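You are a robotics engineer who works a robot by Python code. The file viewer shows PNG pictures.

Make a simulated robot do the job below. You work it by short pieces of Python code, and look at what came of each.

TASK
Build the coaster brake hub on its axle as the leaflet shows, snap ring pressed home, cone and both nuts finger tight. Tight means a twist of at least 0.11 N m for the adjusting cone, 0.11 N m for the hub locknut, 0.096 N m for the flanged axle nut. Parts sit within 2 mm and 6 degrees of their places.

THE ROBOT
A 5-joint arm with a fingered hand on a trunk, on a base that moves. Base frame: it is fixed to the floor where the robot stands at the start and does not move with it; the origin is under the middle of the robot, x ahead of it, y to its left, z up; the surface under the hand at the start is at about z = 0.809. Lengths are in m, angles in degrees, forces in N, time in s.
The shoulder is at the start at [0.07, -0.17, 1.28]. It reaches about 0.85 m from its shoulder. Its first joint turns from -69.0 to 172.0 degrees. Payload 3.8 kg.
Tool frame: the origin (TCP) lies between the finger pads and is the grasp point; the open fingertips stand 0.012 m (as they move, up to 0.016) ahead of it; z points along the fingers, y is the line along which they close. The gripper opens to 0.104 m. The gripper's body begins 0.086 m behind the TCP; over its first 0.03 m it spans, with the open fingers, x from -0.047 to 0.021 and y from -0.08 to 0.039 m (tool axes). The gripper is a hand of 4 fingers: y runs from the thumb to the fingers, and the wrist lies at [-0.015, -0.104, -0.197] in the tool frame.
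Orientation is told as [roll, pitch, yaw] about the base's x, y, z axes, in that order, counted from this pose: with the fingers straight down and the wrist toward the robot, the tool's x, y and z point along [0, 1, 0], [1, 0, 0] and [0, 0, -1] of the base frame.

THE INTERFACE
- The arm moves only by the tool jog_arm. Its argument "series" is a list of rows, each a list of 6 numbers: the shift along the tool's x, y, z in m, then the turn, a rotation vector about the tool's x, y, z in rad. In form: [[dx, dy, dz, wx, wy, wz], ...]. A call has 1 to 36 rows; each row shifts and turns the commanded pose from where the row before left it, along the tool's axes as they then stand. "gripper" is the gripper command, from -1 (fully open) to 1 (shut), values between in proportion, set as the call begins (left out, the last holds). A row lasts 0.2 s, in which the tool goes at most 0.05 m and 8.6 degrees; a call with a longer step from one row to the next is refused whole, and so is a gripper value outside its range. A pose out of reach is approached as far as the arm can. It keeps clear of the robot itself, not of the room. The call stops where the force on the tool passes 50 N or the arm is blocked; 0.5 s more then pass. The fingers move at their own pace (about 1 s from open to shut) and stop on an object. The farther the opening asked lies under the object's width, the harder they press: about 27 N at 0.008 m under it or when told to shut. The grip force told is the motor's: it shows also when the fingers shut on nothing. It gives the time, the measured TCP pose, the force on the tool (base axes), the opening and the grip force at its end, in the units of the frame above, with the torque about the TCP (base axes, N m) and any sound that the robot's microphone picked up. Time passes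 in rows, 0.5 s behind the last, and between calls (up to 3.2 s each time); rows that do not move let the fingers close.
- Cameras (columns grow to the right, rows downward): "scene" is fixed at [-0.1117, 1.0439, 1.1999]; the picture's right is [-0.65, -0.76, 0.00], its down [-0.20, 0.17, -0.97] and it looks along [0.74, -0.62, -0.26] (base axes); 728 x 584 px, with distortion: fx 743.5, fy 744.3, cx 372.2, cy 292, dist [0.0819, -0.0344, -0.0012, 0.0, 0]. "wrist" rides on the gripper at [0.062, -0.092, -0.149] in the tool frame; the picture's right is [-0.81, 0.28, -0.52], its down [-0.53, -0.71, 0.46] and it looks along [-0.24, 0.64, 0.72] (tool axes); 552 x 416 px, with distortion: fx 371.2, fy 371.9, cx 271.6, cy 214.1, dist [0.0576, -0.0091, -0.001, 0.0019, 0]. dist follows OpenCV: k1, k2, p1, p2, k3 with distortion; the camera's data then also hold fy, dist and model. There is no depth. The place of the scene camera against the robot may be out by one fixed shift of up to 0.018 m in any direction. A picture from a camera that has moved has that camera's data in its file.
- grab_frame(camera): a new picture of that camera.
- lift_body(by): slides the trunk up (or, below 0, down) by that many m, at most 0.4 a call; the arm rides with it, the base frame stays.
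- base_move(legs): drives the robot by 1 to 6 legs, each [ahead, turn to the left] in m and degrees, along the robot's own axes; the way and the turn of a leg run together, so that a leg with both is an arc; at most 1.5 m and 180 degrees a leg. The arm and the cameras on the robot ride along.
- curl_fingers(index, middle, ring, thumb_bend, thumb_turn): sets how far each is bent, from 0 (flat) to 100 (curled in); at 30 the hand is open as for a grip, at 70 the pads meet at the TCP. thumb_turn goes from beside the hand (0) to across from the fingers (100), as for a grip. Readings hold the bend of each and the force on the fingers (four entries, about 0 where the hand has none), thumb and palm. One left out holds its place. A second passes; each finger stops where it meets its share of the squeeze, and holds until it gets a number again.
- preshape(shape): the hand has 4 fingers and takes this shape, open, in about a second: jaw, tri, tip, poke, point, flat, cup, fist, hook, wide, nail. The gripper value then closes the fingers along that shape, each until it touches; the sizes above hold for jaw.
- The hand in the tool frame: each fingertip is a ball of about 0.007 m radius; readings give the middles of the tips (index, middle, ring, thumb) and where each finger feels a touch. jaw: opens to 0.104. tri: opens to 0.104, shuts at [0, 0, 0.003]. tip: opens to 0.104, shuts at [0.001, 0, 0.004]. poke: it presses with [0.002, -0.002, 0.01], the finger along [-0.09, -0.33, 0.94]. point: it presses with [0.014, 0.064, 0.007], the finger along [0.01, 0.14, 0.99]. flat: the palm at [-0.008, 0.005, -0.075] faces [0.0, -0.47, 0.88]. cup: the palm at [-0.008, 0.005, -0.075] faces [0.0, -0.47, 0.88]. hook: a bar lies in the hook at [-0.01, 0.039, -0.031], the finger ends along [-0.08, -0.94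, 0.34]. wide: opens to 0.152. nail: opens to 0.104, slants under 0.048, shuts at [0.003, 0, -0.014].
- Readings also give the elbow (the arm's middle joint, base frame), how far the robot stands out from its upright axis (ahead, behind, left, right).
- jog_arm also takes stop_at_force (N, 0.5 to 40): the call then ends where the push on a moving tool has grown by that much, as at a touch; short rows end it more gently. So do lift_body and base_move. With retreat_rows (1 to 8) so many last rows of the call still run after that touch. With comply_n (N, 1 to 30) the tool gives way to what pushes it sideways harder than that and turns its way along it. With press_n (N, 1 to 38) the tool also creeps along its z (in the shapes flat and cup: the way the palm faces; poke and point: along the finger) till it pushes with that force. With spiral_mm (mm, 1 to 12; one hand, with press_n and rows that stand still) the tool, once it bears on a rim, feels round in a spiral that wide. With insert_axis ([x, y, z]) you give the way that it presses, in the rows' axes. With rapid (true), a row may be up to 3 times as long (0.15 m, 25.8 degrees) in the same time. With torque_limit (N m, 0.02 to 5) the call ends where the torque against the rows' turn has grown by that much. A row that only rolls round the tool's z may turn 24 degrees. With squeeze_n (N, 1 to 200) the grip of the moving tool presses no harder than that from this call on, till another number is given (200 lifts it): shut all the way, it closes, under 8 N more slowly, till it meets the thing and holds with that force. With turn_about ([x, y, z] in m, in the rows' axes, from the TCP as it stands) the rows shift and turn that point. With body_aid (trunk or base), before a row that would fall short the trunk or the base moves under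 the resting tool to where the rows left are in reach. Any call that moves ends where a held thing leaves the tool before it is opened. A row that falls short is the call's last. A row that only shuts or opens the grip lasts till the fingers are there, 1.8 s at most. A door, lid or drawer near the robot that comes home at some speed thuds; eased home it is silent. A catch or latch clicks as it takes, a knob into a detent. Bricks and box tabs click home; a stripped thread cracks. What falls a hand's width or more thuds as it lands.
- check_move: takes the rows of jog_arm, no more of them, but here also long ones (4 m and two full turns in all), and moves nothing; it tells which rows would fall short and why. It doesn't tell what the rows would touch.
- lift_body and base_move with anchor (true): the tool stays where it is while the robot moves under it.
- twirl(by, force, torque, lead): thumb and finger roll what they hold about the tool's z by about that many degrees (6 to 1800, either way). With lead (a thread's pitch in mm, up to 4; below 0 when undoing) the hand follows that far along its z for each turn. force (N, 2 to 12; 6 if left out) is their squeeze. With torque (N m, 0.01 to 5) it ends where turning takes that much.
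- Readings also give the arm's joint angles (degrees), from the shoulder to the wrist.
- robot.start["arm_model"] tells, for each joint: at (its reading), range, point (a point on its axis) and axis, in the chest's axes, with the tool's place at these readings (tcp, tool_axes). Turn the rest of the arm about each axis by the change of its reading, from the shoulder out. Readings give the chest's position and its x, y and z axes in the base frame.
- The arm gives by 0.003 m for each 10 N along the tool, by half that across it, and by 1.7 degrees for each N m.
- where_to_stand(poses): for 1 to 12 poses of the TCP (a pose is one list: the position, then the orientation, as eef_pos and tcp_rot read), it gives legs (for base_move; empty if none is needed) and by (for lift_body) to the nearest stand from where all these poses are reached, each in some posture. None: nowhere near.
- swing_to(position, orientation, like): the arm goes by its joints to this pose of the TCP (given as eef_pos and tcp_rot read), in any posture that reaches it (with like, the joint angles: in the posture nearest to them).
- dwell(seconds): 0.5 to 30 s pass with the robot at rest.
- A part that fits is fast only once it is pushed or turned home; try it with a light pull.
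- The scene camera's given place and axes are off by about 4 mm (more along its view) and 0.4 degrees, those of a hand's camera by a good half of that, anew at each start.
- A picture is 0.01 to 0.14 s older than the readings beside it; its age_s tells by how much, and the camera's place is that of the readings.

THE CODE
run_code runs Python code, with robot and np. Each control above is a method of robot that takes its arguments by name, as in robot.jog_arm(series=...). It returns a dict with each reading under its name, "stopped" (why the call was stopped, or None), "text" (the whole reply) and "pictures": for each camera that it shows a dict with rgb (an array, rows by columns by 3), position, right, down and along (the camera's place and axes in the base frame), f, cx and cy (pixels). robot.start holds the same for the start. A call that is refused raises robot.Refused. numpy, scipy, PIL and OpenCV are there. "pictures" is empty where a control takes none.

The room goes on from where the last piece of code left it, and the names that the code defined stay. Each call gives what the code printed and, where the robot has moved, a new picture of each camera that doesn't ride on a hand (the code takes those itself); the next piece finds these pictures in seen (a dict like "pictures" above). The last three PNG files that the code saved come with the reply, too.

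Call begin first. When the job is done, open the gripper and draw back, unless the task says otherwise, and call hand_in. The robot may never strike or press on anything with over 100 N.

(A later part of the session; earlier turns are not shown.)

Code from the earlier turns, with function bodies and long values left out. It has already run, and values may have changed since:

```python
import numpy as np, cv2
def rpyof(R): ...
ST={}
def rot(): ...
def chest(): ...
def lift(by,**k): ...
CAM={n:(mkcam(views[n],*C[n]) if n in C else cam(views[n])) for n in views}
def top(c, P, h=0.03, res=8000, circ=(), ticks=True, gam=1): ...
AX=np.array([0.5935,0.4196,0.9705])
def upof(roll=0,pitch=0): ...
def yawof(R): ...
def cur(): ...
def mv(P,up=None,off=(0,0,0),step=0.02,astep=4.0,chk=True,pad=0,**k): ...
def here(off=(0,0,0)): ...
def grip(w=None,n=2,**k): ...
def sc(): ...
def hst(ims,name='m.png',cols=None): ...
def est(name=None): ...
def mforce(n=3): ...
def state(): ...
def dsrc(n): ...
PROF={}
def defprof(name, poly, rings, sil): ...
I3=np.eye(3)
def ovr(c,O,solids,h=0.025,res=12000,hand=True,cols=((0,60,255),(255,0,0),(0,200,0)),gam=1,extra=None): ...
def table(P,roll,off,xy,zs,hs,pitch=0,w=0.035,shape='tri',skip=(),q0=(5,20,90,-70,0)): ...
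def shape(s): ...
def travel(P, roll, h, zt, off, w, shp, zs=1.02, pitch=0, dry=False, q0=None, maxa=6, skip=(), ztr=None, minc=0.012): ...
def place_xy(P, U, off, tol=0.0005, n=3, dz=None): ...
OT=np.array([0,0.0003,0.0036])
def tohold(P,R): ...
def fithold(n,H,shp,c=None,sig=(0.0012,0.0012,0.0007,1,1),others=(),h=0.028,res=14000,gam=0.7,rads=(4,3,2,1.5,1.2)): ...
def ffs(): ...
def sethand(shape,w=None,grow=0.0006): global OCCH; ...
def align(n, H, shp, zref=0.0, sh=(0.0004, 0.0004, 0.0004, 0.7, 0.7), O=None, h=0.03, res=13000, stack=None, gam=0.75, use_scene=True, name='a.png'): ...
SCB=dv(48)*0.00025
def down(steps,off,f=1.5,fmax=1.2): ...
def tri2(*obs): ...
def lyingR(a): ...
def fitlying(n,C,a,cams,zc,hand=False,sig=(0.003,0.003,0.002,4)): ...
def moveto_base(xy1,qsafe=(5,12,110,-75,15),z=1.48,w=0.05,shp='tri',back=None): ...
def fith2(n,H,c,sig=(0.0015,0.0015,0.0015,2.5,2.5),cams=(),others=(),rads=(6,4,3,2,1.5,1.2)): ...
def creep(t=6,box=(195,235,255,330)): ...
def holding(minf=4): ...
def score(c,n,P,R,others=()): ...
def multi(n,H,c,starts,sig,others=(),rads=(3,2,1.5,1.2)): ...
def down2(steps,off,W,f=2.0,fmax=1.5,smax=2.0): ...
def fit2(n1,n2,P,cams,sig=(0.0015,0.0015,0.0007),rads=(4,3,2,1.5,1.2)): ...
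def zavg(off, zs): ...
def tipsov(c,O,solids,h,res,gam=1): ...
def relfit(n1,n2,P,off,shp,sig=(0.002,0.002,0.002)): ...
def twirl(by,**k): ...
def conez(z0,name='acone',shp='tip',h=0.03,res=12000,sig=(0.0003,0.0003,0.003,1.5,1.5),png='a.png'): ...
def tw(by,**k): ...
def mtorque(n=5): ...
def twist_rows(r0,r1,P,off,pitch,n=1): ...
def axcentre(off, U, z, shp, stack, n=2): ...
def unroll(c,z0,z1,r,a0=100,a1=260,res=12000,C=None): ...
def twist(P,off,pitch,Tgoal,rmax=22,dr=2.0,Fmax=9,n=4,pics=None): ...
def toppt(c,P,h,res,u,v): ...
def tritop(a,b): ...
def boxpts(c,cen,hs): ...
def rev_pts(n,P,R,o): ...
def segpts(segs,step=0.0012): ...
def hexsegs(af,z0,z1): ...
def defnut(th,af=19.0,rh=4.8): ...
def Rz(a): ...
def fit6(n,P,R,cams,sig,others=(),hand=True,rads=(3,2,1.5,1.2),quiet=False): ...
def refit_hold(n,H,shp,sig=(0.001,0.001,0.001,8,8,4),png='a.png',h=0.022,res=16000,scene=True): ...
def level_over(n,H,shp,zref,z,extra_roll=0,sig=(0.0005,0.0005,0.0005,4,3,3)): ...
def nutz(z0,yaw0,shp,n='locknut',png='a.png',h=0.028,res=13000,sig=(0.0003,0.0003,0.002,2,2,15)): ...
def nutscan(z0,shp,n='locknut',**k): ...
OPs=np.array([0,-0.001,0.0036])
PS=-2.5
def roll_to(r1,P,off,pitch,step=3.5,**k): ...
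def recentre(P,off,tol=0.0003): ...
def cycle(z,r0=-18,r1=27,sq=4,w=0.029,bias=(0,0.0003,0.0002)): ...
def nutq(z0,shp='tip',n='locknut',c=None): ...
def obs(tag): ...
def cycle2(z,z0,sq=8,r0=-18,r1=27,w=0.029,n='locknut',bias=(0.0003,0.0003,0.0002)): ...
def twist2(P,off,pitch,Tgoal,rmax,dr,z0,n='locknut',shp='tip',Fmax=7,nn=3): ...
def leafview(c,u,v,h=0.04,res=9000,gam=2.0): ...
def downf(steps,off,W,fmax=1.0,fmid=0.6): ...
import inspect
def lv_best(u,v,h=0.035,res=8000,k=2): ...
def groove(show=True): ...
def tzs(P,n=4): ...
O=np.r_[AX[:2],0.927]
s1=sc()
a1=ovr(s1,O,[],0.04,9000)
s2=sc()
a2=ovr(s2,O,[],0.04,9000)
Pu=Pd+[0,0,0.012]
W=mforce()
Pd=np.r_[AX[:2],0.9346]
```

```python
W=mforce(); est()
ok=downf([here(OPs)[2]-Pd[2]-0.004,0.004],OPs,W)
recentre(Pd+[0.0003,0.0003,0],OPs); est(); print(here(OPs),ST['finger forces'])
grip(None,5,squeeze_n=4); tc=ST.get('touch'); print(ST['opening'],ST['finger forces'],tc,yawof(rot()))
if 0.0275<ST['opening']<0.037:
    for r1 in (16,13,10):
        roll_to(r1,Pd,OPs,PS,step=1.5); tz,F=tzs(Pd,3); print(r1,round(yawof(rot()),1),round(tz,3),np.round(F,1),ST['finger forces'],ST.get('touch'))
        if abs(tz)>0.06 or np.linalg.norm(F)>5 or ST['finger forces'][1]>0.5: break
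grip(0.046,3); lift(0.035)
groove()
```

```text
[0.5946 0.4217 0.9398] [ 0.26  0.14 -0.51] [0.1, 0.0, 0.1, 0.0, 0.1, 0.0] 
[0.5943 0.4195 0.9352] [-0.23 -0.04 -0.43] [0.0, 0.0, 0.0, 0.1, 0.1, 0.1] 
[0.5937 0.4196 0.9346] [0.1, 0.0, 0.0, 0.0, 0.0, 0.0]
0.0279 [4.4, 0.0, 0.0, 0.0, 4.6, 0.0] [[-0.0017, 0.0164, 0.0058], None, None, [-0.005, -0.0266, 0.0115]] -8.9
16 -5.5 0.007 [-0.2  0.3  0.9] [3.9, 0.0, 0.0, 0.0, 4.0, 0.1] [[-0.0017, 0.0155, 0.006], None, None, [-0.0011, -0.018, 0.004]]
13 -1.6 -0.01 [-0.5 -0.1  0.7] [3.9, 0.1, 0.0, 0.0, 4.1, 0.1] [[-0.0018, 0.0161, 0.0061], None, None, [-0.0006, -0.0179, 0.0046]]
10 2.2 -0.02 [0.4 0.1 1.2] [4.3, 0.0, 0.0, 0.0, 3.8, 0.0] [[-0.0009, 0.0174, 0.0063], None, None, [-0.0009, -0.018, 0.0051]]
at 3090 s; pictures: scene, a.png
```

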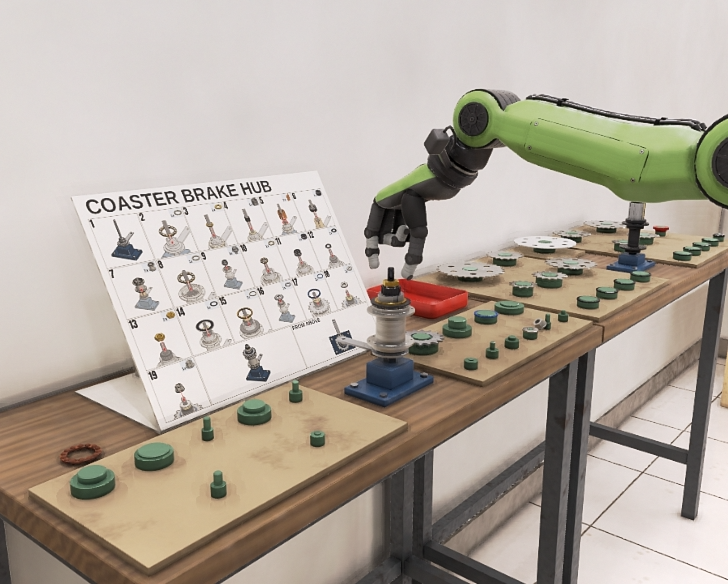

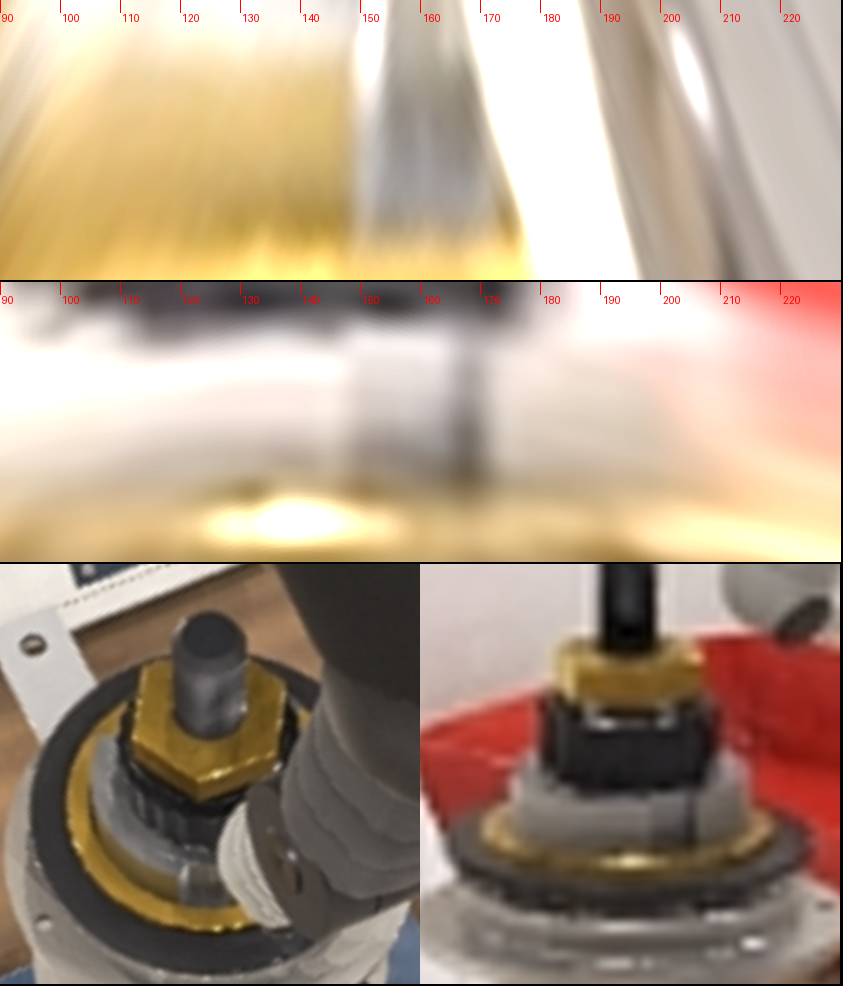

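```python
lift(0.02)
shape('tri'); grip(0.068,4); print(ST['opening'],ST['fingertips'])
grip(0.085,3); print(ST['opening'],ST['fingertips'])
xy=state()[1]; print(xy,chest()[0])
Ps=np.r_[0.6622,0.2948,0.8296]
table(Ps,0,OT,xy,[1.26,1.30,1.34,1.38],[0,6,12,18,24],pitch=-1,w=0.085,shape='tri',skip=('sprocket',))
table(np.r_[AX[:2],0.9284],0,OT,xy,[1.32,1.36,1.40,1.44],[6,12,18,24],pitch=-1,w=0.07,shape='tri',skip=())
```

```text
0.0698 [[0.009, 0.0405, 0.0038], [-0.0086, 0.0413, 0.0038], [-0.0246, -0.0062, -0.0547], [-0.0002, -0.0413, 0.0029]]
0.087 [[0.0093, 0.0486, 0.0037], [-0.0089, 0.049, 0.0038], [-0.0246, -0.0062, -0.0547], [0.0007, -0.0506, 0.0026]]
[0.0042 0.4245] [0.0042 0.4245 1.4719]
z 1.26 h 0 psi 4 [31.0, -2.0, 74.0, -67.0, -3.0] m 21 (0.049, 'cam-axle') [(20.3, 'index0', 'leaflet'), (21.2, 'middle0', 'leaflet')]
z 1.26 h 6 psi -1 [27.0, 4.0, 80.0, -69.0, 6.0] m 27 (0.04, 'cam-axle') [(20.2, 'index0', 'leaflet'), (22.2, 'middle0', 'leaflet')]
z 1.26 h 12 psi -6 [24.0, 11.0, 85.0, -72.0, 17.0] m 34 (0.031, 'cam-axle') [(20.4, 'index0', 'leaflet'), (23.7, 'middle0', 'leaflet')]
z 1.26 h 18 psi -11 [20.0, 18.0, 89.0, -75.0, 28.0] m 40 (0.021, 'cam-axle') [(21.0, 'index0', 'leaflet'), (25.8, 'middle0', 'leaflet')]
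z 1.26 h 24 psi -19 [15.0, 25.0, 92.0, -79.0, 42.0] m 36 (0.01, 'cam-axle') [(22.3, 'index0', 'leaflet'), (27.8, 'index1', 'leaflet')]
z 1.30 h 0 psi 4 [30.0, -2.0, 67.0, -59.0, -3.0] m 21 (0.049, 'cam-axle') [(20.3, 'index0', 'leaflet'), (21.2, 'middle0', 'leaflet')]
z 1.30 h 6 psi -0 [26.0, 4.0, 73.0, -62.0, 6.0] m 27 (0.041, 'cam-axle') [(20.2, 'index0', 'leaflet'), (22.2, 'middle0', 'leaflet')]
z 1.30 h 12 psi -5 [23.0, 10.0, 78.0, -64.0, 16.0] m 33 (0.033, 'cam-axle') [(20.3, 'index0', 'leaflet'), (23.4, 'middle0', 'leaflet')]
z 1.30 h 18 psi -10 [18.0, 17.0, 83.0, -67.0, 27.0] m 40 (0.024, 'cam-axle') [(20.7, 'index0', 'leaflet'), (25.1, 'middle0', 'leaflet')]
z 1.30 h 24 psi -16 [14.0, 24.0, 86.0, -70.0, 40.0] m 45 (0.014, 'cam-axle') [(21.7, 'index0', 'leaflet'), (27.2, 'index1', 'leaflet')]
z 1.34 h 0 psi 3 [31.0, -2.0, 58.0, -51.0, -3.0] m 21 (0.048, 'cam-axle') [(20.3, 'index0', 'leaflet'), (21.3, 'middle0', 'leaflet')]
z 1.34 h 6 psi -0 [26.0, 4.0, 65.0, -54.0, 5.0] m 27 (0.042, 'cam-axle') [(20.2, 'index0', 'leaflet'), (22.1, 'middle0', 'leaflet')]
z 1.34 h 12 psi -4 [22.0, 10.0, 71.0, -56.0, 15.0] m 33 (0.035, 'cam-axle') [(20.3, 'index0', 'leaflet'), (23.1, 'middle0', 'leaflet')]
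z 1.34 h 18 psi -8 [18.0, 16.0, 75.0, -59.0, 26.0] m 39 (0.027, 'cam-axle') [(20.6, 'index0', 'leaflet'), (24.5, 'middle0', 'leaflet')]
z 1.34 h 24 psi -13 [13.0, 23.0, 79.0, -61.0, 38.0] m 46 (0.019, 'cam-axle') [(21.2, 'index0', 'leaflet'), (26.4, 'middle0', 'leaflet')]
z 1.38 h 0 psi 3 [33.0, -2.0, 47.0, -41.0, -3.0] m 21 (0.048, 'cam-axle') [(20.3, 'index0', 'leaflet'), (21.3, 'middle0', 'leaflet')]
z 1.38 h 6 psi 0 [28.0, 4.0, 55.0, -45.0, 5.0] m 27 (0.042, 'cam-axle') [(20.2, 'index0', 'leaflet'), (22.0, 'middle0', 'leaflet')]
z 1.38 h 12 psi -3 [23.0, 9.0, 61.0, -47.0, 14.0] m 32 (0.037, 'cam-axle') [(20.2, 'index0', 'leaflet'), (22.8, 'middle0', 'leaflet')]
z 1.38 h 18 psi -6 [19.0, 15.0, 66.0, -50.0, 24.0] m 38 (0.03, 'cam-axle') [(20.4, 'index0', 'leaflet'), (23.9, 'middle0', 'leaflet')]
z 1.38 h 24 psi -10 [14.0, 21.0, 70.0, -52.0, 35.0] m 44 (0.023, 'cam-axle') [(20.8, 'index0', 'leaflet'), (25.3, 'middle0', 'leaflet')]
z 1.32 h 6 psi 22 [22.0, -10.0, 96.0, -81.0, -15.0] m 13 (0.061, 'wrist-axle') [(5.9, 'thumb0', 'hub'), (6.4, 'middle0', 'hub')]
z 1.32 h 12 psi 17 [19.0, -3.0, 101.0, -83.0, -5.0] m 20 (0.061, 'wrist-axle') [(5.9, 'thumb0', 'hub'), (6.4, 'middle0', 'hub')]
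z 1.32 h 18 psi 12 [16.0, 4.0, 106.0, -84.0, 6.0] m 27 (0.061, 'wrist-axle') [(5.9, 'thumb0', 'hub'), (6.4, 'middle0', 'hub')]
z 1.32 h 24 psi 6 [13.0, 12.0, 109.0, -86.0, 19.0] m 29 (0.061, 'wrist-axle') [(5.9, 'thumb0', 'hub'), (6.4, 'middle0', 'hub')]
z 1.36 h 6 psi 21 [19.0, -10.0, 91.0, -74.0, -15.0] m 13 (0.061, 'wrist-axle') [(5.9, 'thumb0', 'hub'), (6.4, 'middle0', 'hub')]
z 1.36 h 12 psi 17 [17.0, -3.0, 96.0, -75.0, -5.0] m 20 (0.061, 'wrist-axle') [(5.9, 'thumb0', 'hub'), (6.4, 'middle0', 'hub')]
z 1.36 h 18 psi 12 [14.0, 4.0, 101.0, -76.0, 6.0] m 27 (0.061, 'wrist-axle') [(5.9, 'thumb0', 'hub'), (6.4, 'middle0', 'hub')]
z 1.36 h 24 psi 7 [10.0, 11.0, 104.0, -78.0, 18.0] m 34 (0.061, 'wrist-axle') [(5.9, 'thumb0', 'hub'), (6.4, 'middle0', 'hub')]
z 1.40 h 6 psi 20 [18.0, -9.0, 85.0, -66.0, -14.0] m 14 (0.061, 'wrist-axle') [(5.9, 'thumb0', 'hub'), (6.4, 'middle0', 'hub')]
z 1.40 h 12 psi 16 [15.0, -3.0, 90.0, -68.0, -5.0] m 20 (0.061, 'wrist-axle') [(5.9, 'thumb0', 'hub'), (6.4, 'middle0', 'hub')]
z 1.40 h 18 psi 13 [12.0, 4.0, 95.0, -69.0, 6.0] m 27 (0.061, 'wrist-axle') [(5.9, 'thumb0', 'hub'), (6.4, 'middle0', 'hub')]
z 1.40 h 24 psi 9 [8.0, 11.0, 98.0, -70.0, 17.0] m 34 (0.061, 'wrist-axle') [(5.9, 'thumb0', 'hub'), (6.4, 'middle0', 'hub')]
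z 1.44 h 6 psi 19 [17.0, -9.0, 78.0, -58.0, -13.0] m 14 (0.061, 'wrist-axle') [(5.9, 'thumb0', 'hub'), (6.4, 'middle0', 'hub')]
z 1.44 h 12 psi 16 [15.0, -3.0, 83.0, -60.0, -4.0] m 20 (0.061, 'wrist-axle') [(5.9, 'thumb0', 'hub'), (6.4, 'middle0', 'hub')]
z 1.44 h 18 psi 13 [11.0, 3.0, 88.0, -61.0, 5.0] m 26 (0.061, 'wrist-axle') [(5.9, 'thumb0', 'hub'), (6.4, 'middle0', 'hub')]
z 1.44 h 24 psi 10 [8.0, 10.0, 91.0, -62.0, 16.0] m 33 (0.061, 'wrist-axle') [(5.9, 'thumb0', 'hub'), (6.4, 'middle0', 'hub')]
at 3095 s; pictures: scene
```

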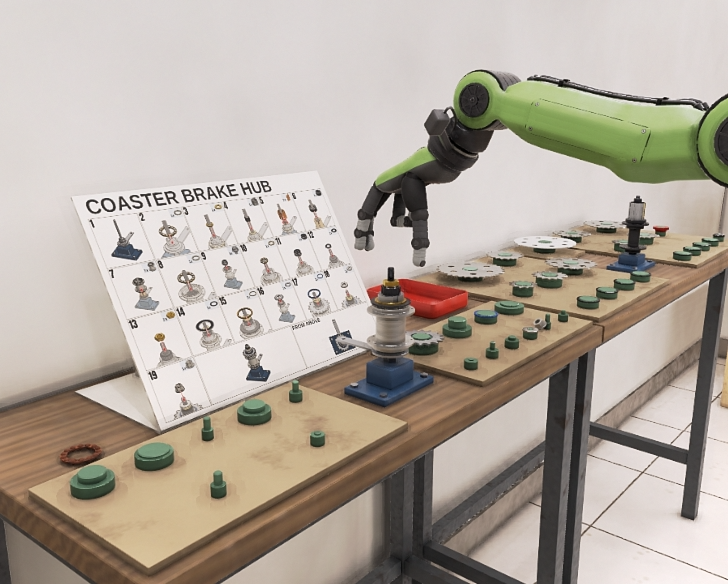

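```python
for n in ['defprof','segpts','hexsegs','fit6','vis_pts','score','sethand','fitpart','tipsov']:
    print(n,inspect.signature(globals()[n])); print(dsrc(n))
print(PROF['spacer']); print({k:(v if k!='extra' else [np.shape(x) for x in v]) for k,v in PROF['locknut'].items()})
```

```text
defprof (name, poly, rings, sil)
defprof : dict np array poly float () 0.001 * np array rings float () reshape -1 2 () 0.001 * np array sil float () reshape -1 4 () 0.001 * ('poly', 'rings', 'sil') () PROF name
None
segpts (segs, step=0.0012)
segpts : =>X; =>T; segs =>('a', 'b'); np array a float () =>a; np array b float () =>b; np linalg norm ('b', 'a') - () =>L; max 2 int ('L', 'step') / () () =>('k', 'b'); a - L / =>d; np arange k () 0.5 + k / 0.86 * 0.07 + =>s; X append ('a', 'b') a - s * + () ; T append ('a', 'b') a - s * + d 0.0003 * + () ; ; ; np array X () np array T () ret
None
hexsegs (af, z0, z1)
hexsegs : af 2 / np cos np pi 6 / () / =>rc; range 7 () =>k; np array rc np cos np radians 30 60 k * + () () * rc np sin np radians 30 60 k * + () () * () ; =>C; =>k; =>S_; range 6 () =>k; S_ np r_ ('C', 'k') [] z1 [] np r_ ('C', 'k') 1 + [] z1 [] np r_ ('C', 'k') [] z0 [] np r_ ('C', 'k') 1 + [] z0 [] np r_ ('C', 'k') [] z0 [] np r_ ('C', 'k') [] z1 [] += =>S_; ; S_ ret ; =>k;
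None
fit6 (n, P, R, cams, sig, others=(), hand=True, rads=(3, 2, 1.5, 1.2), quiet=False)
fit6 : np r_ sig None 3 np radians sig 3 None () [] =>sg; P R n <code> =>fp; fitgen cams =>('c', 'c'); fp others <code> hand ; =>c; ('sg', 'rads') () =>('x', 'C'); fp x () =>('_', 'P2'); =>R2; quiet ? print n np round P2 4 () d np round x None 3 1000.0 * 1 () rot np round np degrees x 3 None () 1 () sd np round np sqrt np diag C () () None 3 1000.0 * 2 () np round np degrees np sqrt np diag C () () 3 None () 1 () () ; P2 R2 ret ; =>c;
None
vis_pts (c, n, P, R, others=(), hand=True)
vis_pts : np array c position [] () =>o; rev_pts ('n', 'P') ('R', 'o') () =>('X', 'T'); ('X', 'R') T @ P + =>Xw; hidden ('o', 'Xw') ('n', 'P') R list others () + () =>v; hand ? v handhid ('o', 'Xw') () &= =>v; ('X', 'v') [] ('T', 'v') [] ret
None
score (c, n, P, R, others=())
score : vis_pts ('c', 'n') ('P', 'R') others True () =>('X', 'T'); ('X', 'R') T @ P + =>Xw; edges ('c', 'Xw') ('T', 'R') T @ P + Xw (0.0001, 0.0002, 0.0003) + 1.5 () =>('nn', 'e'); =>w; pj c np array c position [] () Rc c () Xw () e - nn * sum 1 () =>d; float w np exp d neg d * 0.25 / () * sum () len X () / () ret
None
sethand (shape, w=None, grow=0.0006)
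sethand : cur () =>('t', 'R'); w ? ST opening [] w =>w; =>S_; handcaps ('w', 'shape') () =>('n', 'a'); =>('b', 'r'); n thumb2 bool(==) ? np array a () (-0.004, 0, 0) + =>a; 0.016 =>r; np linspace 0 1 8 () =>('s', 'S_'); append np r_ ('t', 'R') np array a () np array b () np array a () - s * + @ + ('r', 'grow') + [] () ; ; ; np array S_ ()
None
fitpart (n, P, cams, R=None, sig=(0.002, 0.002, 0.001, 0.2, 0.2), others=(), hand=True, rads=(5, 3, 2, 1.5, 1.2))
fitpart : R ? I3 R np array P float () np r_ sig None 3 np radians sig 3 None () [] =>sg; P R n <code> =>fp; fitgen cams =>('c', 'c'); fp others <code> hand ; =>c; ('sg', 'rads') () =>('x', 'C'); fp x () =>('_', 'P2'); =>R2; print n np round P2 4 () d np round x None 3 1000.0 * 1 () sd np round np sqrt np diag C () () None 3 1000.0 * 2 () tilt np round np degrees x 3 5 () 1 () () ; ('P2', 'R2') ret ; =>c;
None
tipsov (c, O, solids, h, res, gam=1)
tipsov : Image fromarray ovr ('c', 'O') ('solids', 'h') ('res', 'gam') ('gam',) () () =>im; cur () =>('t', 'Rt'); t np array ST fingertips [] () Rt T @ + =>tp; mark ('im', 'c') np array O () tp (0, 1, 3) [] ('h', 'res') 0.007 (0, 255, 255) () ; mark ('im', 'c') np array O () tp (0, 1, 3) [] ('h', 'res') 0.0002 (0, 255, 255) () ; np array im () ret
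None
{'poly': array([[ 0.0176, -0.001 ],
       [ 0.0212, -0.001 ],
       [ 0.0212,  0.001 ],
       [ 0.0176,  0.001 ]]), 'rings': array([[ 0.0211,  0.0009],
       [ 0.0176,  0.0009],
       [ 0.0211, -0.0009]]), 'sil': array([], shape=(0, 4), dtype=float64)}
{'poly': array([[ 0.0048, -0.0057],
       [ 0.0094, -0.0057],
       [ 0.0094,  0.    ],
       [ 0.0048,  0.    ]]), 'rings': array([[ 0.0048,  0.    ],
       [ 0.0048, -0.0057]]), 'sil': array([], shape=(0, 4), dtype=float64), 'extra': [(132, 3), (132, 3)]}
at 3095 s; pictures: none, as the robot has not moved
```

```python
from scipy.optimize import least_squares
res=12000;h=0.042
a=top(CAM['n1'],np.r_[0.6622,0.2948,0.8307],h,res,ticks=False).astype(float)
b=a[...,2]  # blue: bright on steel
m=(b>165).astype(np.uint8)
cs,hier=cv2.findContours(m,cv2.RETR_CCOMP,cv2.CHAIN_APPROX_NONE)
cs=sorted(cs,key=lambda c_:-len(c_))[:2]
pts=[np.c_[-(c_[:,0,1]-h*res)/res,-(c_[:,0,0]-h*res)/res]*1e3 for c_ in cs]
outer,inner=pts
cen=outer.mean(0); print(cen)
import matplotlib
```

```text
[-0.0614  0.0964]
Traceback (most recent call last):
  File "code463", line 11, in <module>
    import matplotlib
ModuleNotFoundError: No module named 'matplotlib'
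at 3095 s; pictures: none, as the robot has not moved
```

```python
M=cv2.moments((outer*100).astype(np.int32)); cen=np.array([M['m10']/M['m00'],M['m01']/M['m00']])/100; print(cen)
d=outer-cen; r=np.hypot(*d.T); th=np.degrees(np.arctan2(d[:,1],d[:,0]))
ph=np.degrees(np.angle(np.sum((r-r.mean())*np.exp(1j*np.radians(th*16)))))/16; print('tooth at',ph)
t=(th-ph+11.25)%22.5-11.25
TP=[]
for k in np.arange(0,11.3,1.125):
    s=np.abs(np.abs(t)-k)<0.35; TP.append((k,np.median(r[s])))
print(np.round(TP,2).tolist())
d=inner-cen; r=np.hypot(*d.T); th=np.degrees(np.arctan2(d[:,1],d[:,0]))%360
print('bore',np.median(r))
for a0 in (41,161,281):
    s=(np.abs(th-a0)<15)&(r<16.6); print(a0,th[s].min(),th[s].max(),(th[s].min()+th[s].max())/2,r[s].min(),np.percentile(r[s],30))
```

```text
[-0.0559  0.092 ]
tooth at -0.6072653073955765
[[0.0, 34.88], [1.12, 34.7], [2.25, 33.79], [3.38, 32.51], [4.5, 31.37], [5.62, 30.38], [6.75, 29.65], [7.88, 29.05], [9.0, 28.67], [10.12, 28.42], [11.25, 28.36]]
bore 17.71178030802803
41 34.59680183471617 46.066822612557104 40.33181222363663 15.393824693381234 15.524357958746926
161 154.9284218854081 166.9263285802357 160.9273752328219 15.409245136597299 15.46991418849362
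281 274.2353675447963 286.87589935269534 280.5556334487458 15.540010693641165 15.607847110838176
at 3095 s; pictures: none, as the robot has not moved
```

```python
defprof('sprocket',[(17.6,-1.1),(28.6,-1.1),(28.6,1.1),(17.6,1.1)],[],[])
tp=np.array(TP); tp[:,1]+=0.15
segs=[]
def pol(r,a,z): return np.array([r*np.cos(np.radians(a)),r*np.sin(np.radians(a)),z])*1e-3
for k in range(16):
    for s in (1,-1):
        for i,j in ((2,4),(4,6),(6,9)):
            segs.append((pol(tp[i,1],-0.6+22.5*k+s*tp[i,0],1.1),pol(tp[j,1],-0.6+22.5*k+s*tp[j,0],1.1)))
for a0 in (40.65,160.65,280.65):
    for a in np.arange(a0+12,a0+108,8): segs.append((pol(17.58,a,1.1),pol(17.58,a+8,1.1)))
    segs.append((pol(15.4,a0-6,1.1),pol(15.4,a0+6,1.1)))
    for s in (1,-1): segs.append((pol(15.5,a0+s*7.2,1.1),pol(17.5,a0+s*6.5,1.1)))
PROF['sprocket']['extra']=segpts(segs,0.002)
cams=[CAM[n] for n in ('n1','n2','n3','ac1','r5')]
for c in cams:
    fit6('sprocket',Ps,I3,[c],[0.002,0.002,0.0002,0.2,0.2,3],hand=False)
P_s,R_s=fit6('sprocket',Ps,I3,cams,[0.002,0.002,0.002,0.2,0.2,3],hand=False)
s=travel(np.r_[P_s[:2],0.875],0,-9,1.345,OT,0.087,'tri',zs=1.0,pitch=-1,dry=True,skip=('sprocket',))
for x in s: print(round(x[0],1),round(x[2],3),np.round(x[3]))
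```

```text
Traceback (most recent call last):
  File "code465", line 16, in <module>
    fit6('sprocket',Ps,I3,[c],[0.002,0.002,0.0002,0.2,0.2,3],hand=False)
    ~~~~^^^^^^^^^^^^^^^^^^^^^^^^^^^^^^^^^^^^^^^^^^^^^^^^^^^^^^^^^^^^^^^^
  File "code390", line 28, in fit6
    x,C=fitgen([(c,fp,lambda x:list(others),hand) for c in cams],sg,rads)
        ~~~~~~^^^^^^^^^^^^^^^^^^^^^^^^^^^^^^^^^^^^^^^^^^^^^^^^^^^^^^^^^^^
  File "code390", line 4, in rev_pts
    X,T=_rev0(n,P,R,o)
        ~~~~~^^^^^^^^^
ValueError: need at least one array to concatenate
at 3095 s; pictures: none, as the robot has not moved
```

```python
defprof('sprocket',[(17.6,-1.1),(28.6,-1.1),(28.6,1.1),(17.6,1.1)],[(17.6,1.1)],[])
segs=[]
for k in range(16):
    for s in (1,-1):
        for i,j in ((2,4),(4,6),(6,9)):
            segs.append((pol(tp[i,1],-0.6+22.5*k+s*tp[i,0],1.12),pol(tp[j,1],-0.6+22.5*k+s*tp[j,0],1.12)))
for a0 in (40.65,160.65,280.65):
    segs.append((pol(15.4,a0-6,1.12),pol(15.4,a0+6,1.12)))
    for s in (1,-1): segs.append((pol(15.5,a0+s*7.2,1.12),pol(17.5,a0+s*6.5,1.12)))
PROF['sprocket']['extra']=segpts(segs,0.002)
for c in cams:
    fit6('sprocket',Ps,I3,[c],[0.002,0.002,0.0002,0.2,0.2,3],hand=False)
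P_s,R_s=fit6('sprocket',Ps,I3,cams,[0.002,0.002,0.002,0.2,0.2,3],hand=False)
s=travel(np.r_[P_s[:2],0.875],0,-9,1.345,OT,0.087,'tri',zs=1.0,pitch=-1,dry=True,skip=('sprocket',))
for x in s: print(round(x[0],1),round(x[2],3),np.round(x[3]))
```

```text
sprocket [0.6621 0.2949 0.8298] d [-0.1  0.1  0.2] rot [-0.1 -0.1 -0. ] sd [0.07 0.07 0.17] [0.2 0.2 0.1]
sprocket [0.663  0.2947 0.83  ] d [ 0.8 -0.1  0.4] rot [-0.2 -0.2 -0.1] sd [0.07 0.08 0.15] [0.1 0.1 0.1]
sprocket [0.6635 0.2954 0.8297] d [1.3 0.6 0.1] rot [-0.1  0.   0. ] sd [0.07 0.08 0.13] [0.1 0.1 0.1]
sprocket [0.6625 0.2967 0.8297] d [0.3 1.9 0.1] rot [ 0. -0. -0.] sd [0.18 0.04 0.17] [0.1 0.1 0.1]
sprocket [0.6621 0.2961 0.8296] d [-0.1  1.3  0. ] rot [-0. -0.  0.] sd [0.18 0.05 0.18] [0.1 0.1 0.1]
sprocket [0.6621 0.2955 0.8307] d [-0.1  0.7  1.1] rot [ 0.2  0.  -0.1] sd [0.05 0.04 0.07] [0.1 0.1 0.1]
travel (0.0448, (44.8, 'thumb0', 'axle'), (0.124, 'wrist-axle'), [0.594, 0.421, 1.004]) 0.997 psi 8.7 q [36.0, -11.0, 56.0, -55.0, -14.0] end (0.0421, (42.1, 'middle0', 'leaflet'), (0.074, 'cam-axle'))
12.3 1.472 [ 13.  -2.  90. -62.  13.]
12.3 1.472 [ 13.  -2.  90. -62.  13.]
12.3 1.472 [ 13.  -2.  92. -64.  13.]
1.7 1.472 [ 13.  -2.  92. -64.  13.]
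1.7 1.472 [ 24.  -6.  74. -60.  -1.]
-9.0 1.472 [ 24.  -6.  74. -60.  -1.]
-9.0 1.472 [ 36. -11.  56. -55. -14.]
-9 1.345 [ 36. -11.  56. -55. -14.]
at 3095 s; pictures: none, as the robot has not moved
```

```python
Ps=np.r_[0.6623,0.2953,0.8298]
table(Ps,0,OT,xy,[1.14,1.18,1.22],[-8,-6,-4,16,18],pitch=-1,w=0.085,shape='tri',skip=('sprocket',),q0=(30,-5,80,-75,-10))
table(np.r_[AX[:2],0.9284],0,OT,xy,[1.30,1.34,1.38],[20,40,44,48],pitch=-1,w=0.07,shape='tri',skip=())
```

```text
z 1.14 h -8 psi 11 [42.0, -11.0, 79.0, -84.0, -14.0] m 12 (0.062, 'cam-axle') [(19.9, 'middle0', 'leaflet'), (21.0, 'index0', 'leaflet')]
z 1.14 h -6 psi 9 [41.0, -9.0, 81.0, -84.0, -11.0] m 14 (0.059, 'cam-axle') [(20.1, 'middle0', 'leaflet'), (20.8, 'index0', 'leaflet')]
z 1.14 h -4 psi 8 [40.0, -7.0, 83.0, -85.0, -9.0] m 16 (0.056, 'cam-axle') [(20.4, 'middle0', 'leaflet'), (20.6, 'index0', 'leaflet')]
z 1.14 h 16 psi -13 [30.0, 17.0, 99.0, -95.0, 25.0] m 20 (0.018, 'cam-axle') [(21.2, 'index0', 'leaflet'), (26.4, 'middle0', 'leaflet')]
z 1.14 h 18 psi -16 [29.0, 20.0, 101.0, -96.0, 29.0] m 19 (0.013, 'cam-axle') [(21.7, 'index0', 'leaflet'), (27.2, 'index1', 'leaflet')]
z 1.18 h -8 psi 10 [39.0, -11.0, 75.0, -77.0, -14.0] m 12 (0.061, 'cam-axle') [(20.0, 'middle0', 'leaflet'), (20.9, 'index0', 'leaflet')]
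z 1.18 h -6 psi 9 [38.0, -9.0, 78.0, -78.0, -12.0] m 14 (0.058, 'cam-axle') [(20.2, 'middle0', 'leaflet'), (20.7, 'index0', 'leaflet')]
z 1.18 h -4 psi 7 [37.0, -7.0, 80.0, -79.0, -9.0] m 16 (0.056, 'cam-axle') [(20.4, 'middle0', 'leaflet'), (20.5, 'index0', 'leaflet')]
z 1.18 h 16 psi -12 [26.0, 17.0, 96.0, -88.0, 25.0] m 27 (0.019, 'cam-axle') [(21.0, 'index0', 'leaflet'), (26.0, 'middle0', 'leaflet')]
z 1.18 h 18 psi -15 [25.0, 20.0, 98.0, -90.0, 30.0] m 25 (0.015, 'cam-axle') [(21.4, 'index0', 'leaflet'), (27.0, 'index1', 'leaflet')]
z 1.22 h -8 psi 10 [37.0, -11.0, 71.0, -71.0, -14.0] m 12 (0.06, 'cam-axle') [(20.1, 'middle0', 'leaflet'), (20.8, 'index0', 'leaflet')]
z 1.22 h -6 psi 8 [36.0, -9.0, 73.0, -72.0, -12.0] m 14 (0.058, 'cam-axle') [(20.3, 'middle0', 'leaflet'), (20.7, 'index0', 'leaflet')]
z 1.22 h -4 psi 7 [35.0, -7.0, 75.0, -72.0, -9.0] m 16 (0.055, 'cam-axle') [(20.5, 'index0', 'leaflet'), (20.5, 'middle0', 'leaflet')]
z 1.22 h 16 psi -11 [23.0, 16.0, 92.0, -81.0, 25.0] m 34 (0.022, 'cam-axle') [(20.8, 'index0', 'leaflet'), (25.5, 'middle0', 'leaflet')]
z 1.22 h 18 psi -13 [22.0, 19.0, 94.0, -82.0, 29.0] m 33 (0.018, 'cam-axle') [(21.2, 'index0', 'leaflet'), (26.4, 'middle0', 'leaflet')]
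z 1.30 h 20 psi 10 [17.0, 7.0, 109.0, -88.0, 11.0] m 27 (0.061, 'wrist-axle') [(5.9, 'thumb0', 'hub'), (6.4, 'middle0', 'hub')]
z 1.30 h 40 psi -19 [5.0, 33.0, 117.0, -103.0, 62.0] m 12 (0.061, 'wrist-axle') [(5.9, 'thumb0', 'hub'), (6.4, 'middle0', 'hub')]
z 1.30 h 44 psi -31 [4.0, 37.0, 117.0, -110.0, 76.0] m 5 (0.061, 'wrist-axle') [(5.9, 'thumb0', 'hub'), (6.4, 'middle0', 'hub')]
z 1.34 h 20 psi 10 [14.0, 6.0, 104.0, -81.0, 10.0] m 29 (0.061, 'wrist-axle') [(5.9, 'thumb0', 'hub'), (6.4, 'middle0', 'hub')]
z 1.34 h 40 psi -14 [0.0, 32.0, 114.0, -93.0, 60.0] m 22 (0.061, 'wrist-axle') [(5.9, 'thumb0', 'hub'), (6.4, 'middle0', 'hub')]
z 1.34 h 44 psi -24 [-2.0, 36.0, 114.0, -99.0, 73.0] m 16 (0.061, 'wrist-axle') [(5.9, 'thumb0', 'hub'), (6.4, 'middle0', 'hub')]
z 1.34 h 48 psi -41 [-1.0, 38.0, 111.0, -110.0, 89.0] m 5 (0.061, 'wrist-axle') [(5.9, 'thumb0', 'hub'), (6.4, 'middle0', 'hub')]
z 1.38 h 20 psi 11 [12.0, 6.0, 99.0, -73.0, 10.0] m 29 (0.061, 'wrist-axle') [(5.9, 'thumb0', 'hub'), (6.4, 'middle0', 'hub')]
z 1.38 h 40 psi -8 [-3.0, 31.0, 109.0, -82.0, 57.0] m 33 (0.061, 'wrist-axle') [(5.9, 'thumb0', 'hub'), (6.4, 'middle0', 'hub')]
z 1.38 h 44 psi -16 [-6.0, 35.0, 109.0, -87.0, 69.0] m 28 (0.061, 'wrist-axle') [(5.9, 'thumb0', 'hub'), (6.4, 'middle0', 'hub')]
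z 1.38 h 48 psi -28 [-7.0, 38.0, 109.0, -95.0, 83.0] m 20 (0.061, 'wrist-axle') [(5.9, 'thumb0', 'hub'), (6.4, 'middle0', 'hub')]
at 3095 s; pictures: none, as the robot has not moved
```

```python
PSK=-0.8
travel(np.r_[Ps[:2],0.885],0,16.5,1.275,OT,0.087,'tri',zs=1.0,pitch=PSK,skip=('sprocket',),q0=(23,16,92,-81,25))
print(ST['stopped'],here(OT))
c=est(); s_=sc(); sethand('tri')
P_s,R_s=fit6('sprocket',Ps,I3,[c],[0.002,0.002,0.0003,0.2,0.2,3])
hst([c['rgb'],ovr(c,P_s,[('sprocket',P_s,R_s)],0.05,7000),ovr(s_,P_s+[0,0,0.06],[],0.14,2500)],'a.png')
```

```text
travel (0.0448, (44.8, 'thumb0', 'axle'), (0.124, 'wrist-axle'), [0.594, 0.421, 1.004]) 1.004 psi -11.4 q [23.0, 17.0, 93.0, -82.0, 26.0] end (0.0476, (47.6, 'index0', 'leaflet'), (0.053, 'cam-axle'))
 t 3102.4 p [0.6603, 0.2923, 0.8883] rpy [-0.2, -1.2, -11.4] F [-0.2, 0.1, 0.6] T [-0.02, -0.02, -0.02] op 0.087 g 0.1 q [22.6, 17.2, 93.4, -81.7, 26.0] base [0.0042, 0.4196, 16.4] cz 1.2743
None [0.6607 0.2922 0.8847]
sprocket [0.6625 0.2956 0.8302] d [0.2 0.3 0.4] rot [-0.1 -0.1 -0.1] sd [0.1  0.09 0.23] [0.2 0.2 0.1]
at 3102 s; pictures: scene, a.png
```

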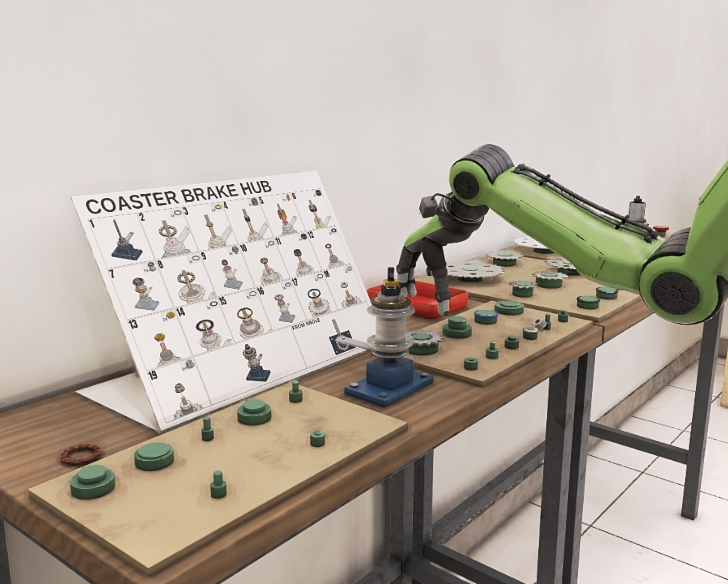

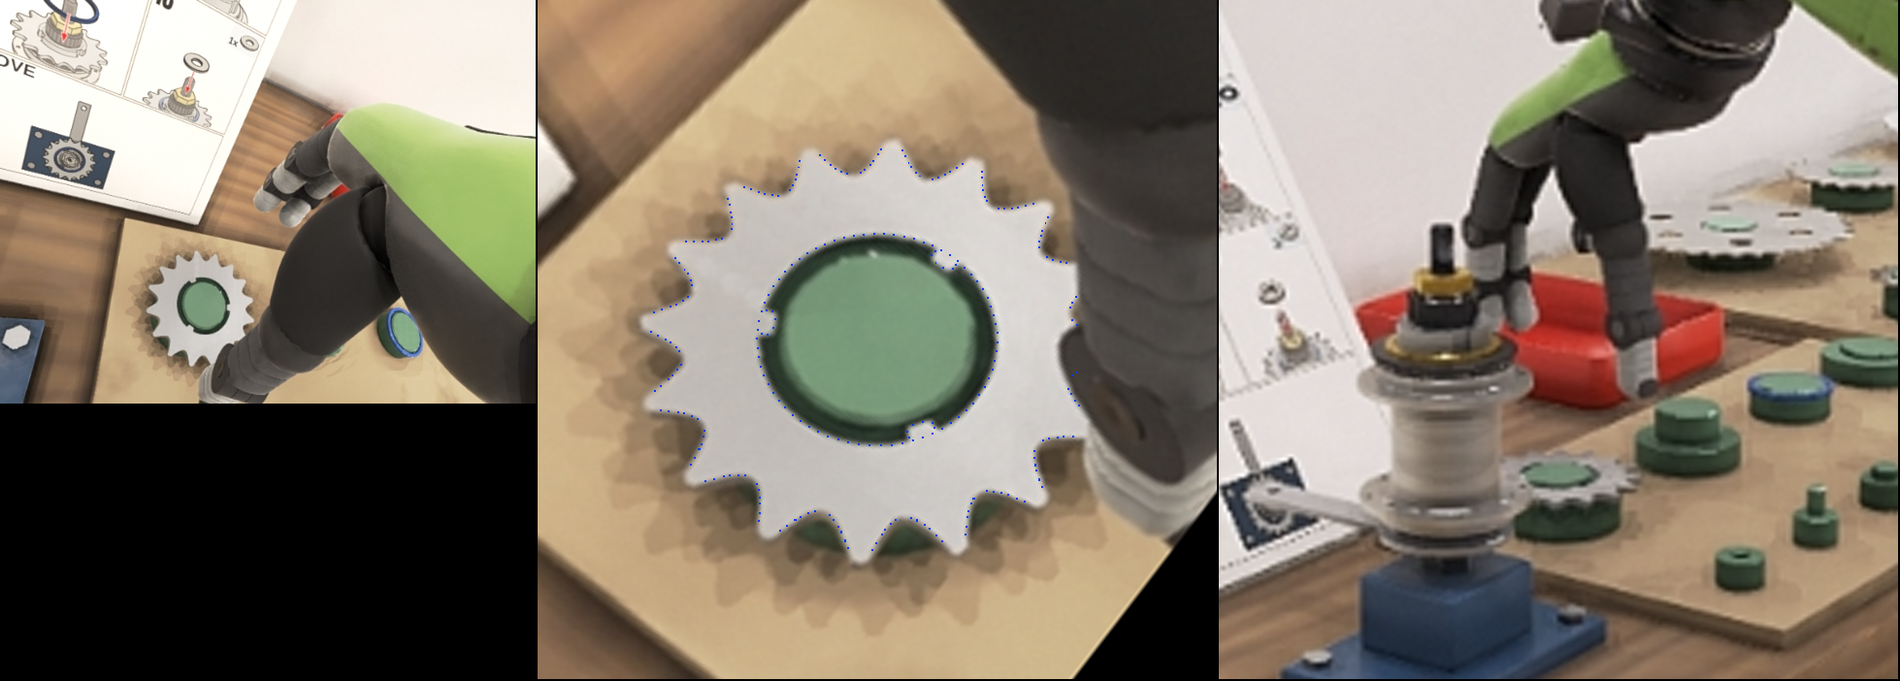

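```python
OS=np.array([0,-0.0022,0.002]); US=upof(0,PSK)
mv(np.r_[P_s[:2],0.885],US,OS,1); place_xy(np.r_[P_s[:2],0.885],US,OS)
W=mforce()
ok=downf([0.025,0.015],OS,W)
c=est(); s_=sc(); sethand('tri')
P_s,R_s=fit6('sprocket',P_s,I3,[c],[0.002,0.002,0.0005,0.2,0.2,3])
t,Rt=cur(); print('in tool',(P_s-t)@Rt, yawof(Rt),rpyof(Rt) if False else '')
ok=downf([0.008],OS,W)
c=est(); s_=sc(); sethand('tri')
P_s,R_s=fit6('sprocket',P_s,I3,[c],[0.002,0.002,0.0005,0.2,0.2,3])
t,Rt=cur(); print('in tool',(P_s-t)@Rt, yawof(Rt))
hst([tipsov(c,P_s,[('sprocket',P_s,R_s)],0.06,6000),tipsov(s_,P_s,[('sprocket',P_s+SCB,R_s)],0.06,6000)],'a.png')
```

```text
[0.6629 0.2954 0.8574] [-0.43  0.08  0.03] [0.0, 0.0, 0.0, 0.1, 0.0, 0.0] 
[0.6639 0.2944 0.8432] [-0.58  0.1   0.14] [0.1, 0.1, 0.0, 0.1, 0.0, 0.1] 
sprocket [0.6625 0.2956 0.8302] d [0.  0.  0.1] rot [-0.   0.  -0.1] sd [0.16 0.13 0.3 ] [0.2 0.2 0.1]
in tool [ 0.0004 -0.0028  0.0149] -11.095538159133106 
[0.6628 0.2954 0.8355] [-0.23  0.13  0.26] [0.0, 0.0, 0.1, 0.0, 0.0, 0.0] 
sprocket [0.6625 0.2957 0.8303] d [0.  0.  0.1] rot [ 0.1  0.  -0.1] sd [0.17 0.13 0.3 ] [0.2 0.2 0.1]
in tool [ 0.0004 -0.0025  0.0072] -11.031824085885118
at 3113 s; pictures: scene, a.png
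```

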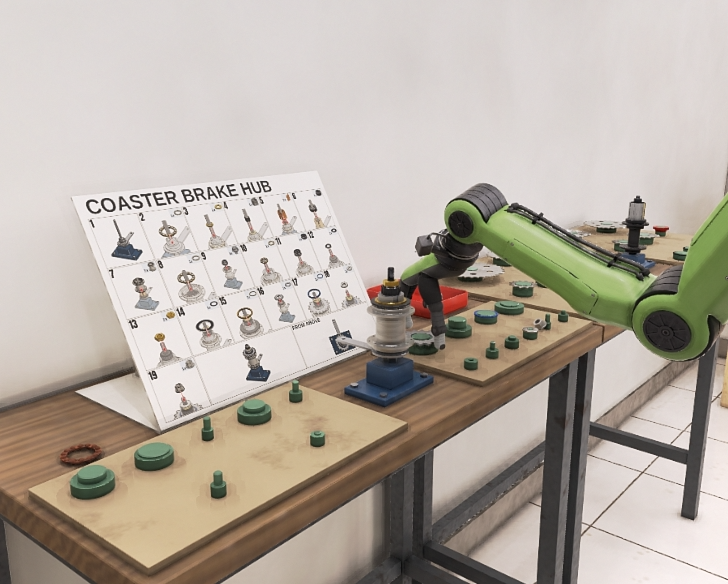

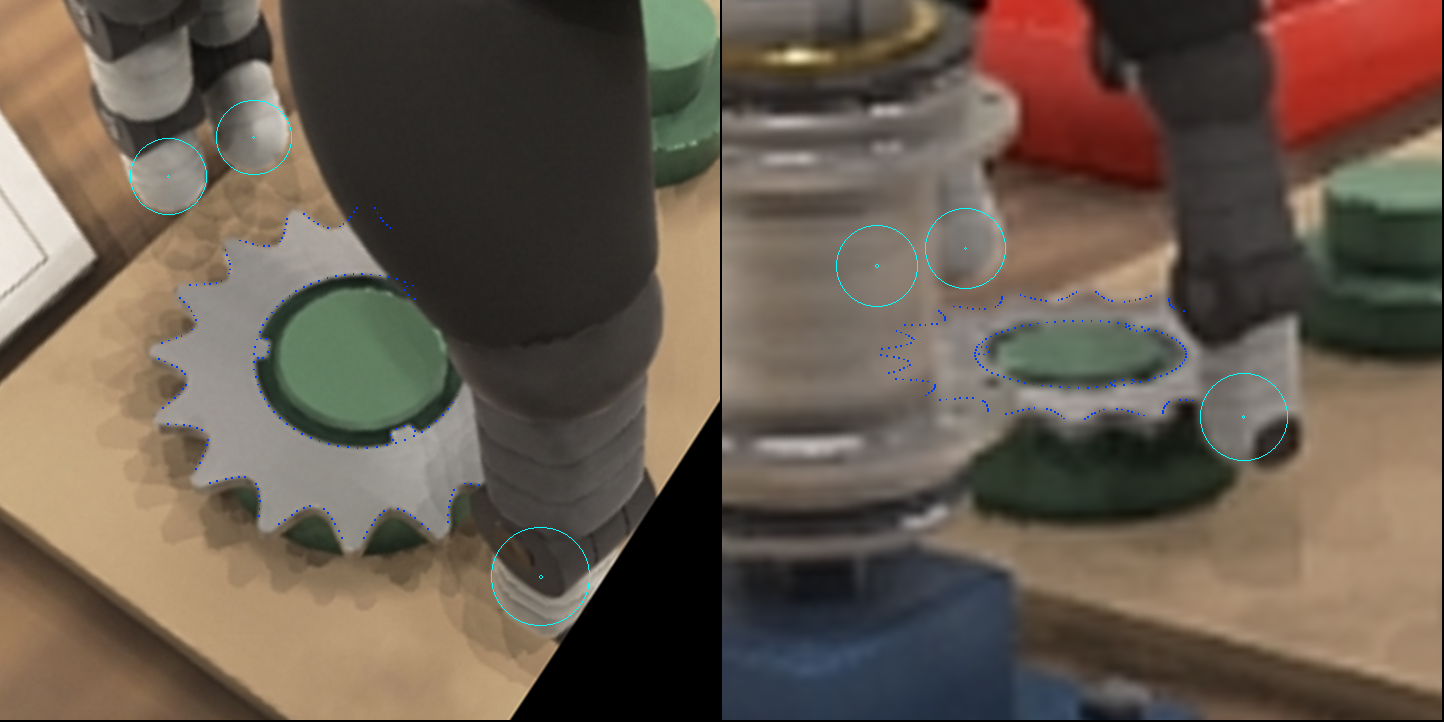

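```python
ok=downf([0.005],OS,W)
grip(0.076,2); print(ST['opening'],ST['finger forces'])
grip(None,6,squeeze_n=6); print(ST['opening'],ST['finger forces'],ST.get('touch'),ST['fingertips'],mforce()-W)
c=est(); s_=sc(); sethand('tri')
P2,R2=fit6('sprocket',P_s,I3,[c],[0.002,0.002,0.0008,1,1,3])
HS=tohold(P2,R2); print(HS)
hst([tipsov(c,P_s,[('sprocket',P2,R2)],0.06,6000),tipsov(s_,P_s,[('sprocket',P2+SCB,R2)],0.06,6000)],'a.png')
```

```text
[0.6627 0.2955 0.83  ] [-0.14  0.26  0.28] [0.1, 0.0, 0.0, 0.0, 0.0, 0.0] 
0.0772 [0.0, 0.1, 0.0, 0.0, 0.0, 0.0]
0.0628 [3.1, 3.0, 0.0, 0.0, 5.8, 0.0] [[0.0071, 0.031, 0.0042], [-0.0072, 0.0312, 0.0043], None, [0.0002, -0.0363, 0.0025]] [[0.009, 0.0362, 0.0035], [-0.0092, 0.0362, 0.0034], [-0.026, -0.0045, -0.0648], [0.0007, -0.0406, 0.003]] [-0.18  0.06 -0.02]
sprocket [0.6625 0.2958 0.8306] d [-0.   0.2  0.3] rot [ 0.1  0.3 -0.2] sd [0.26 0.19 0.45] [0.3 0.3 0.1]
(array([ 0.0007, -0.0021,  0.0017]), array([[ 0.1899,  0.9818, -0.0021],
       [ 0.9816, -0.1898,  0.0184],
       [ 0.0176, -0.0055, -0.9998]]))
at 3118 s; pictures: scene, a.png
```

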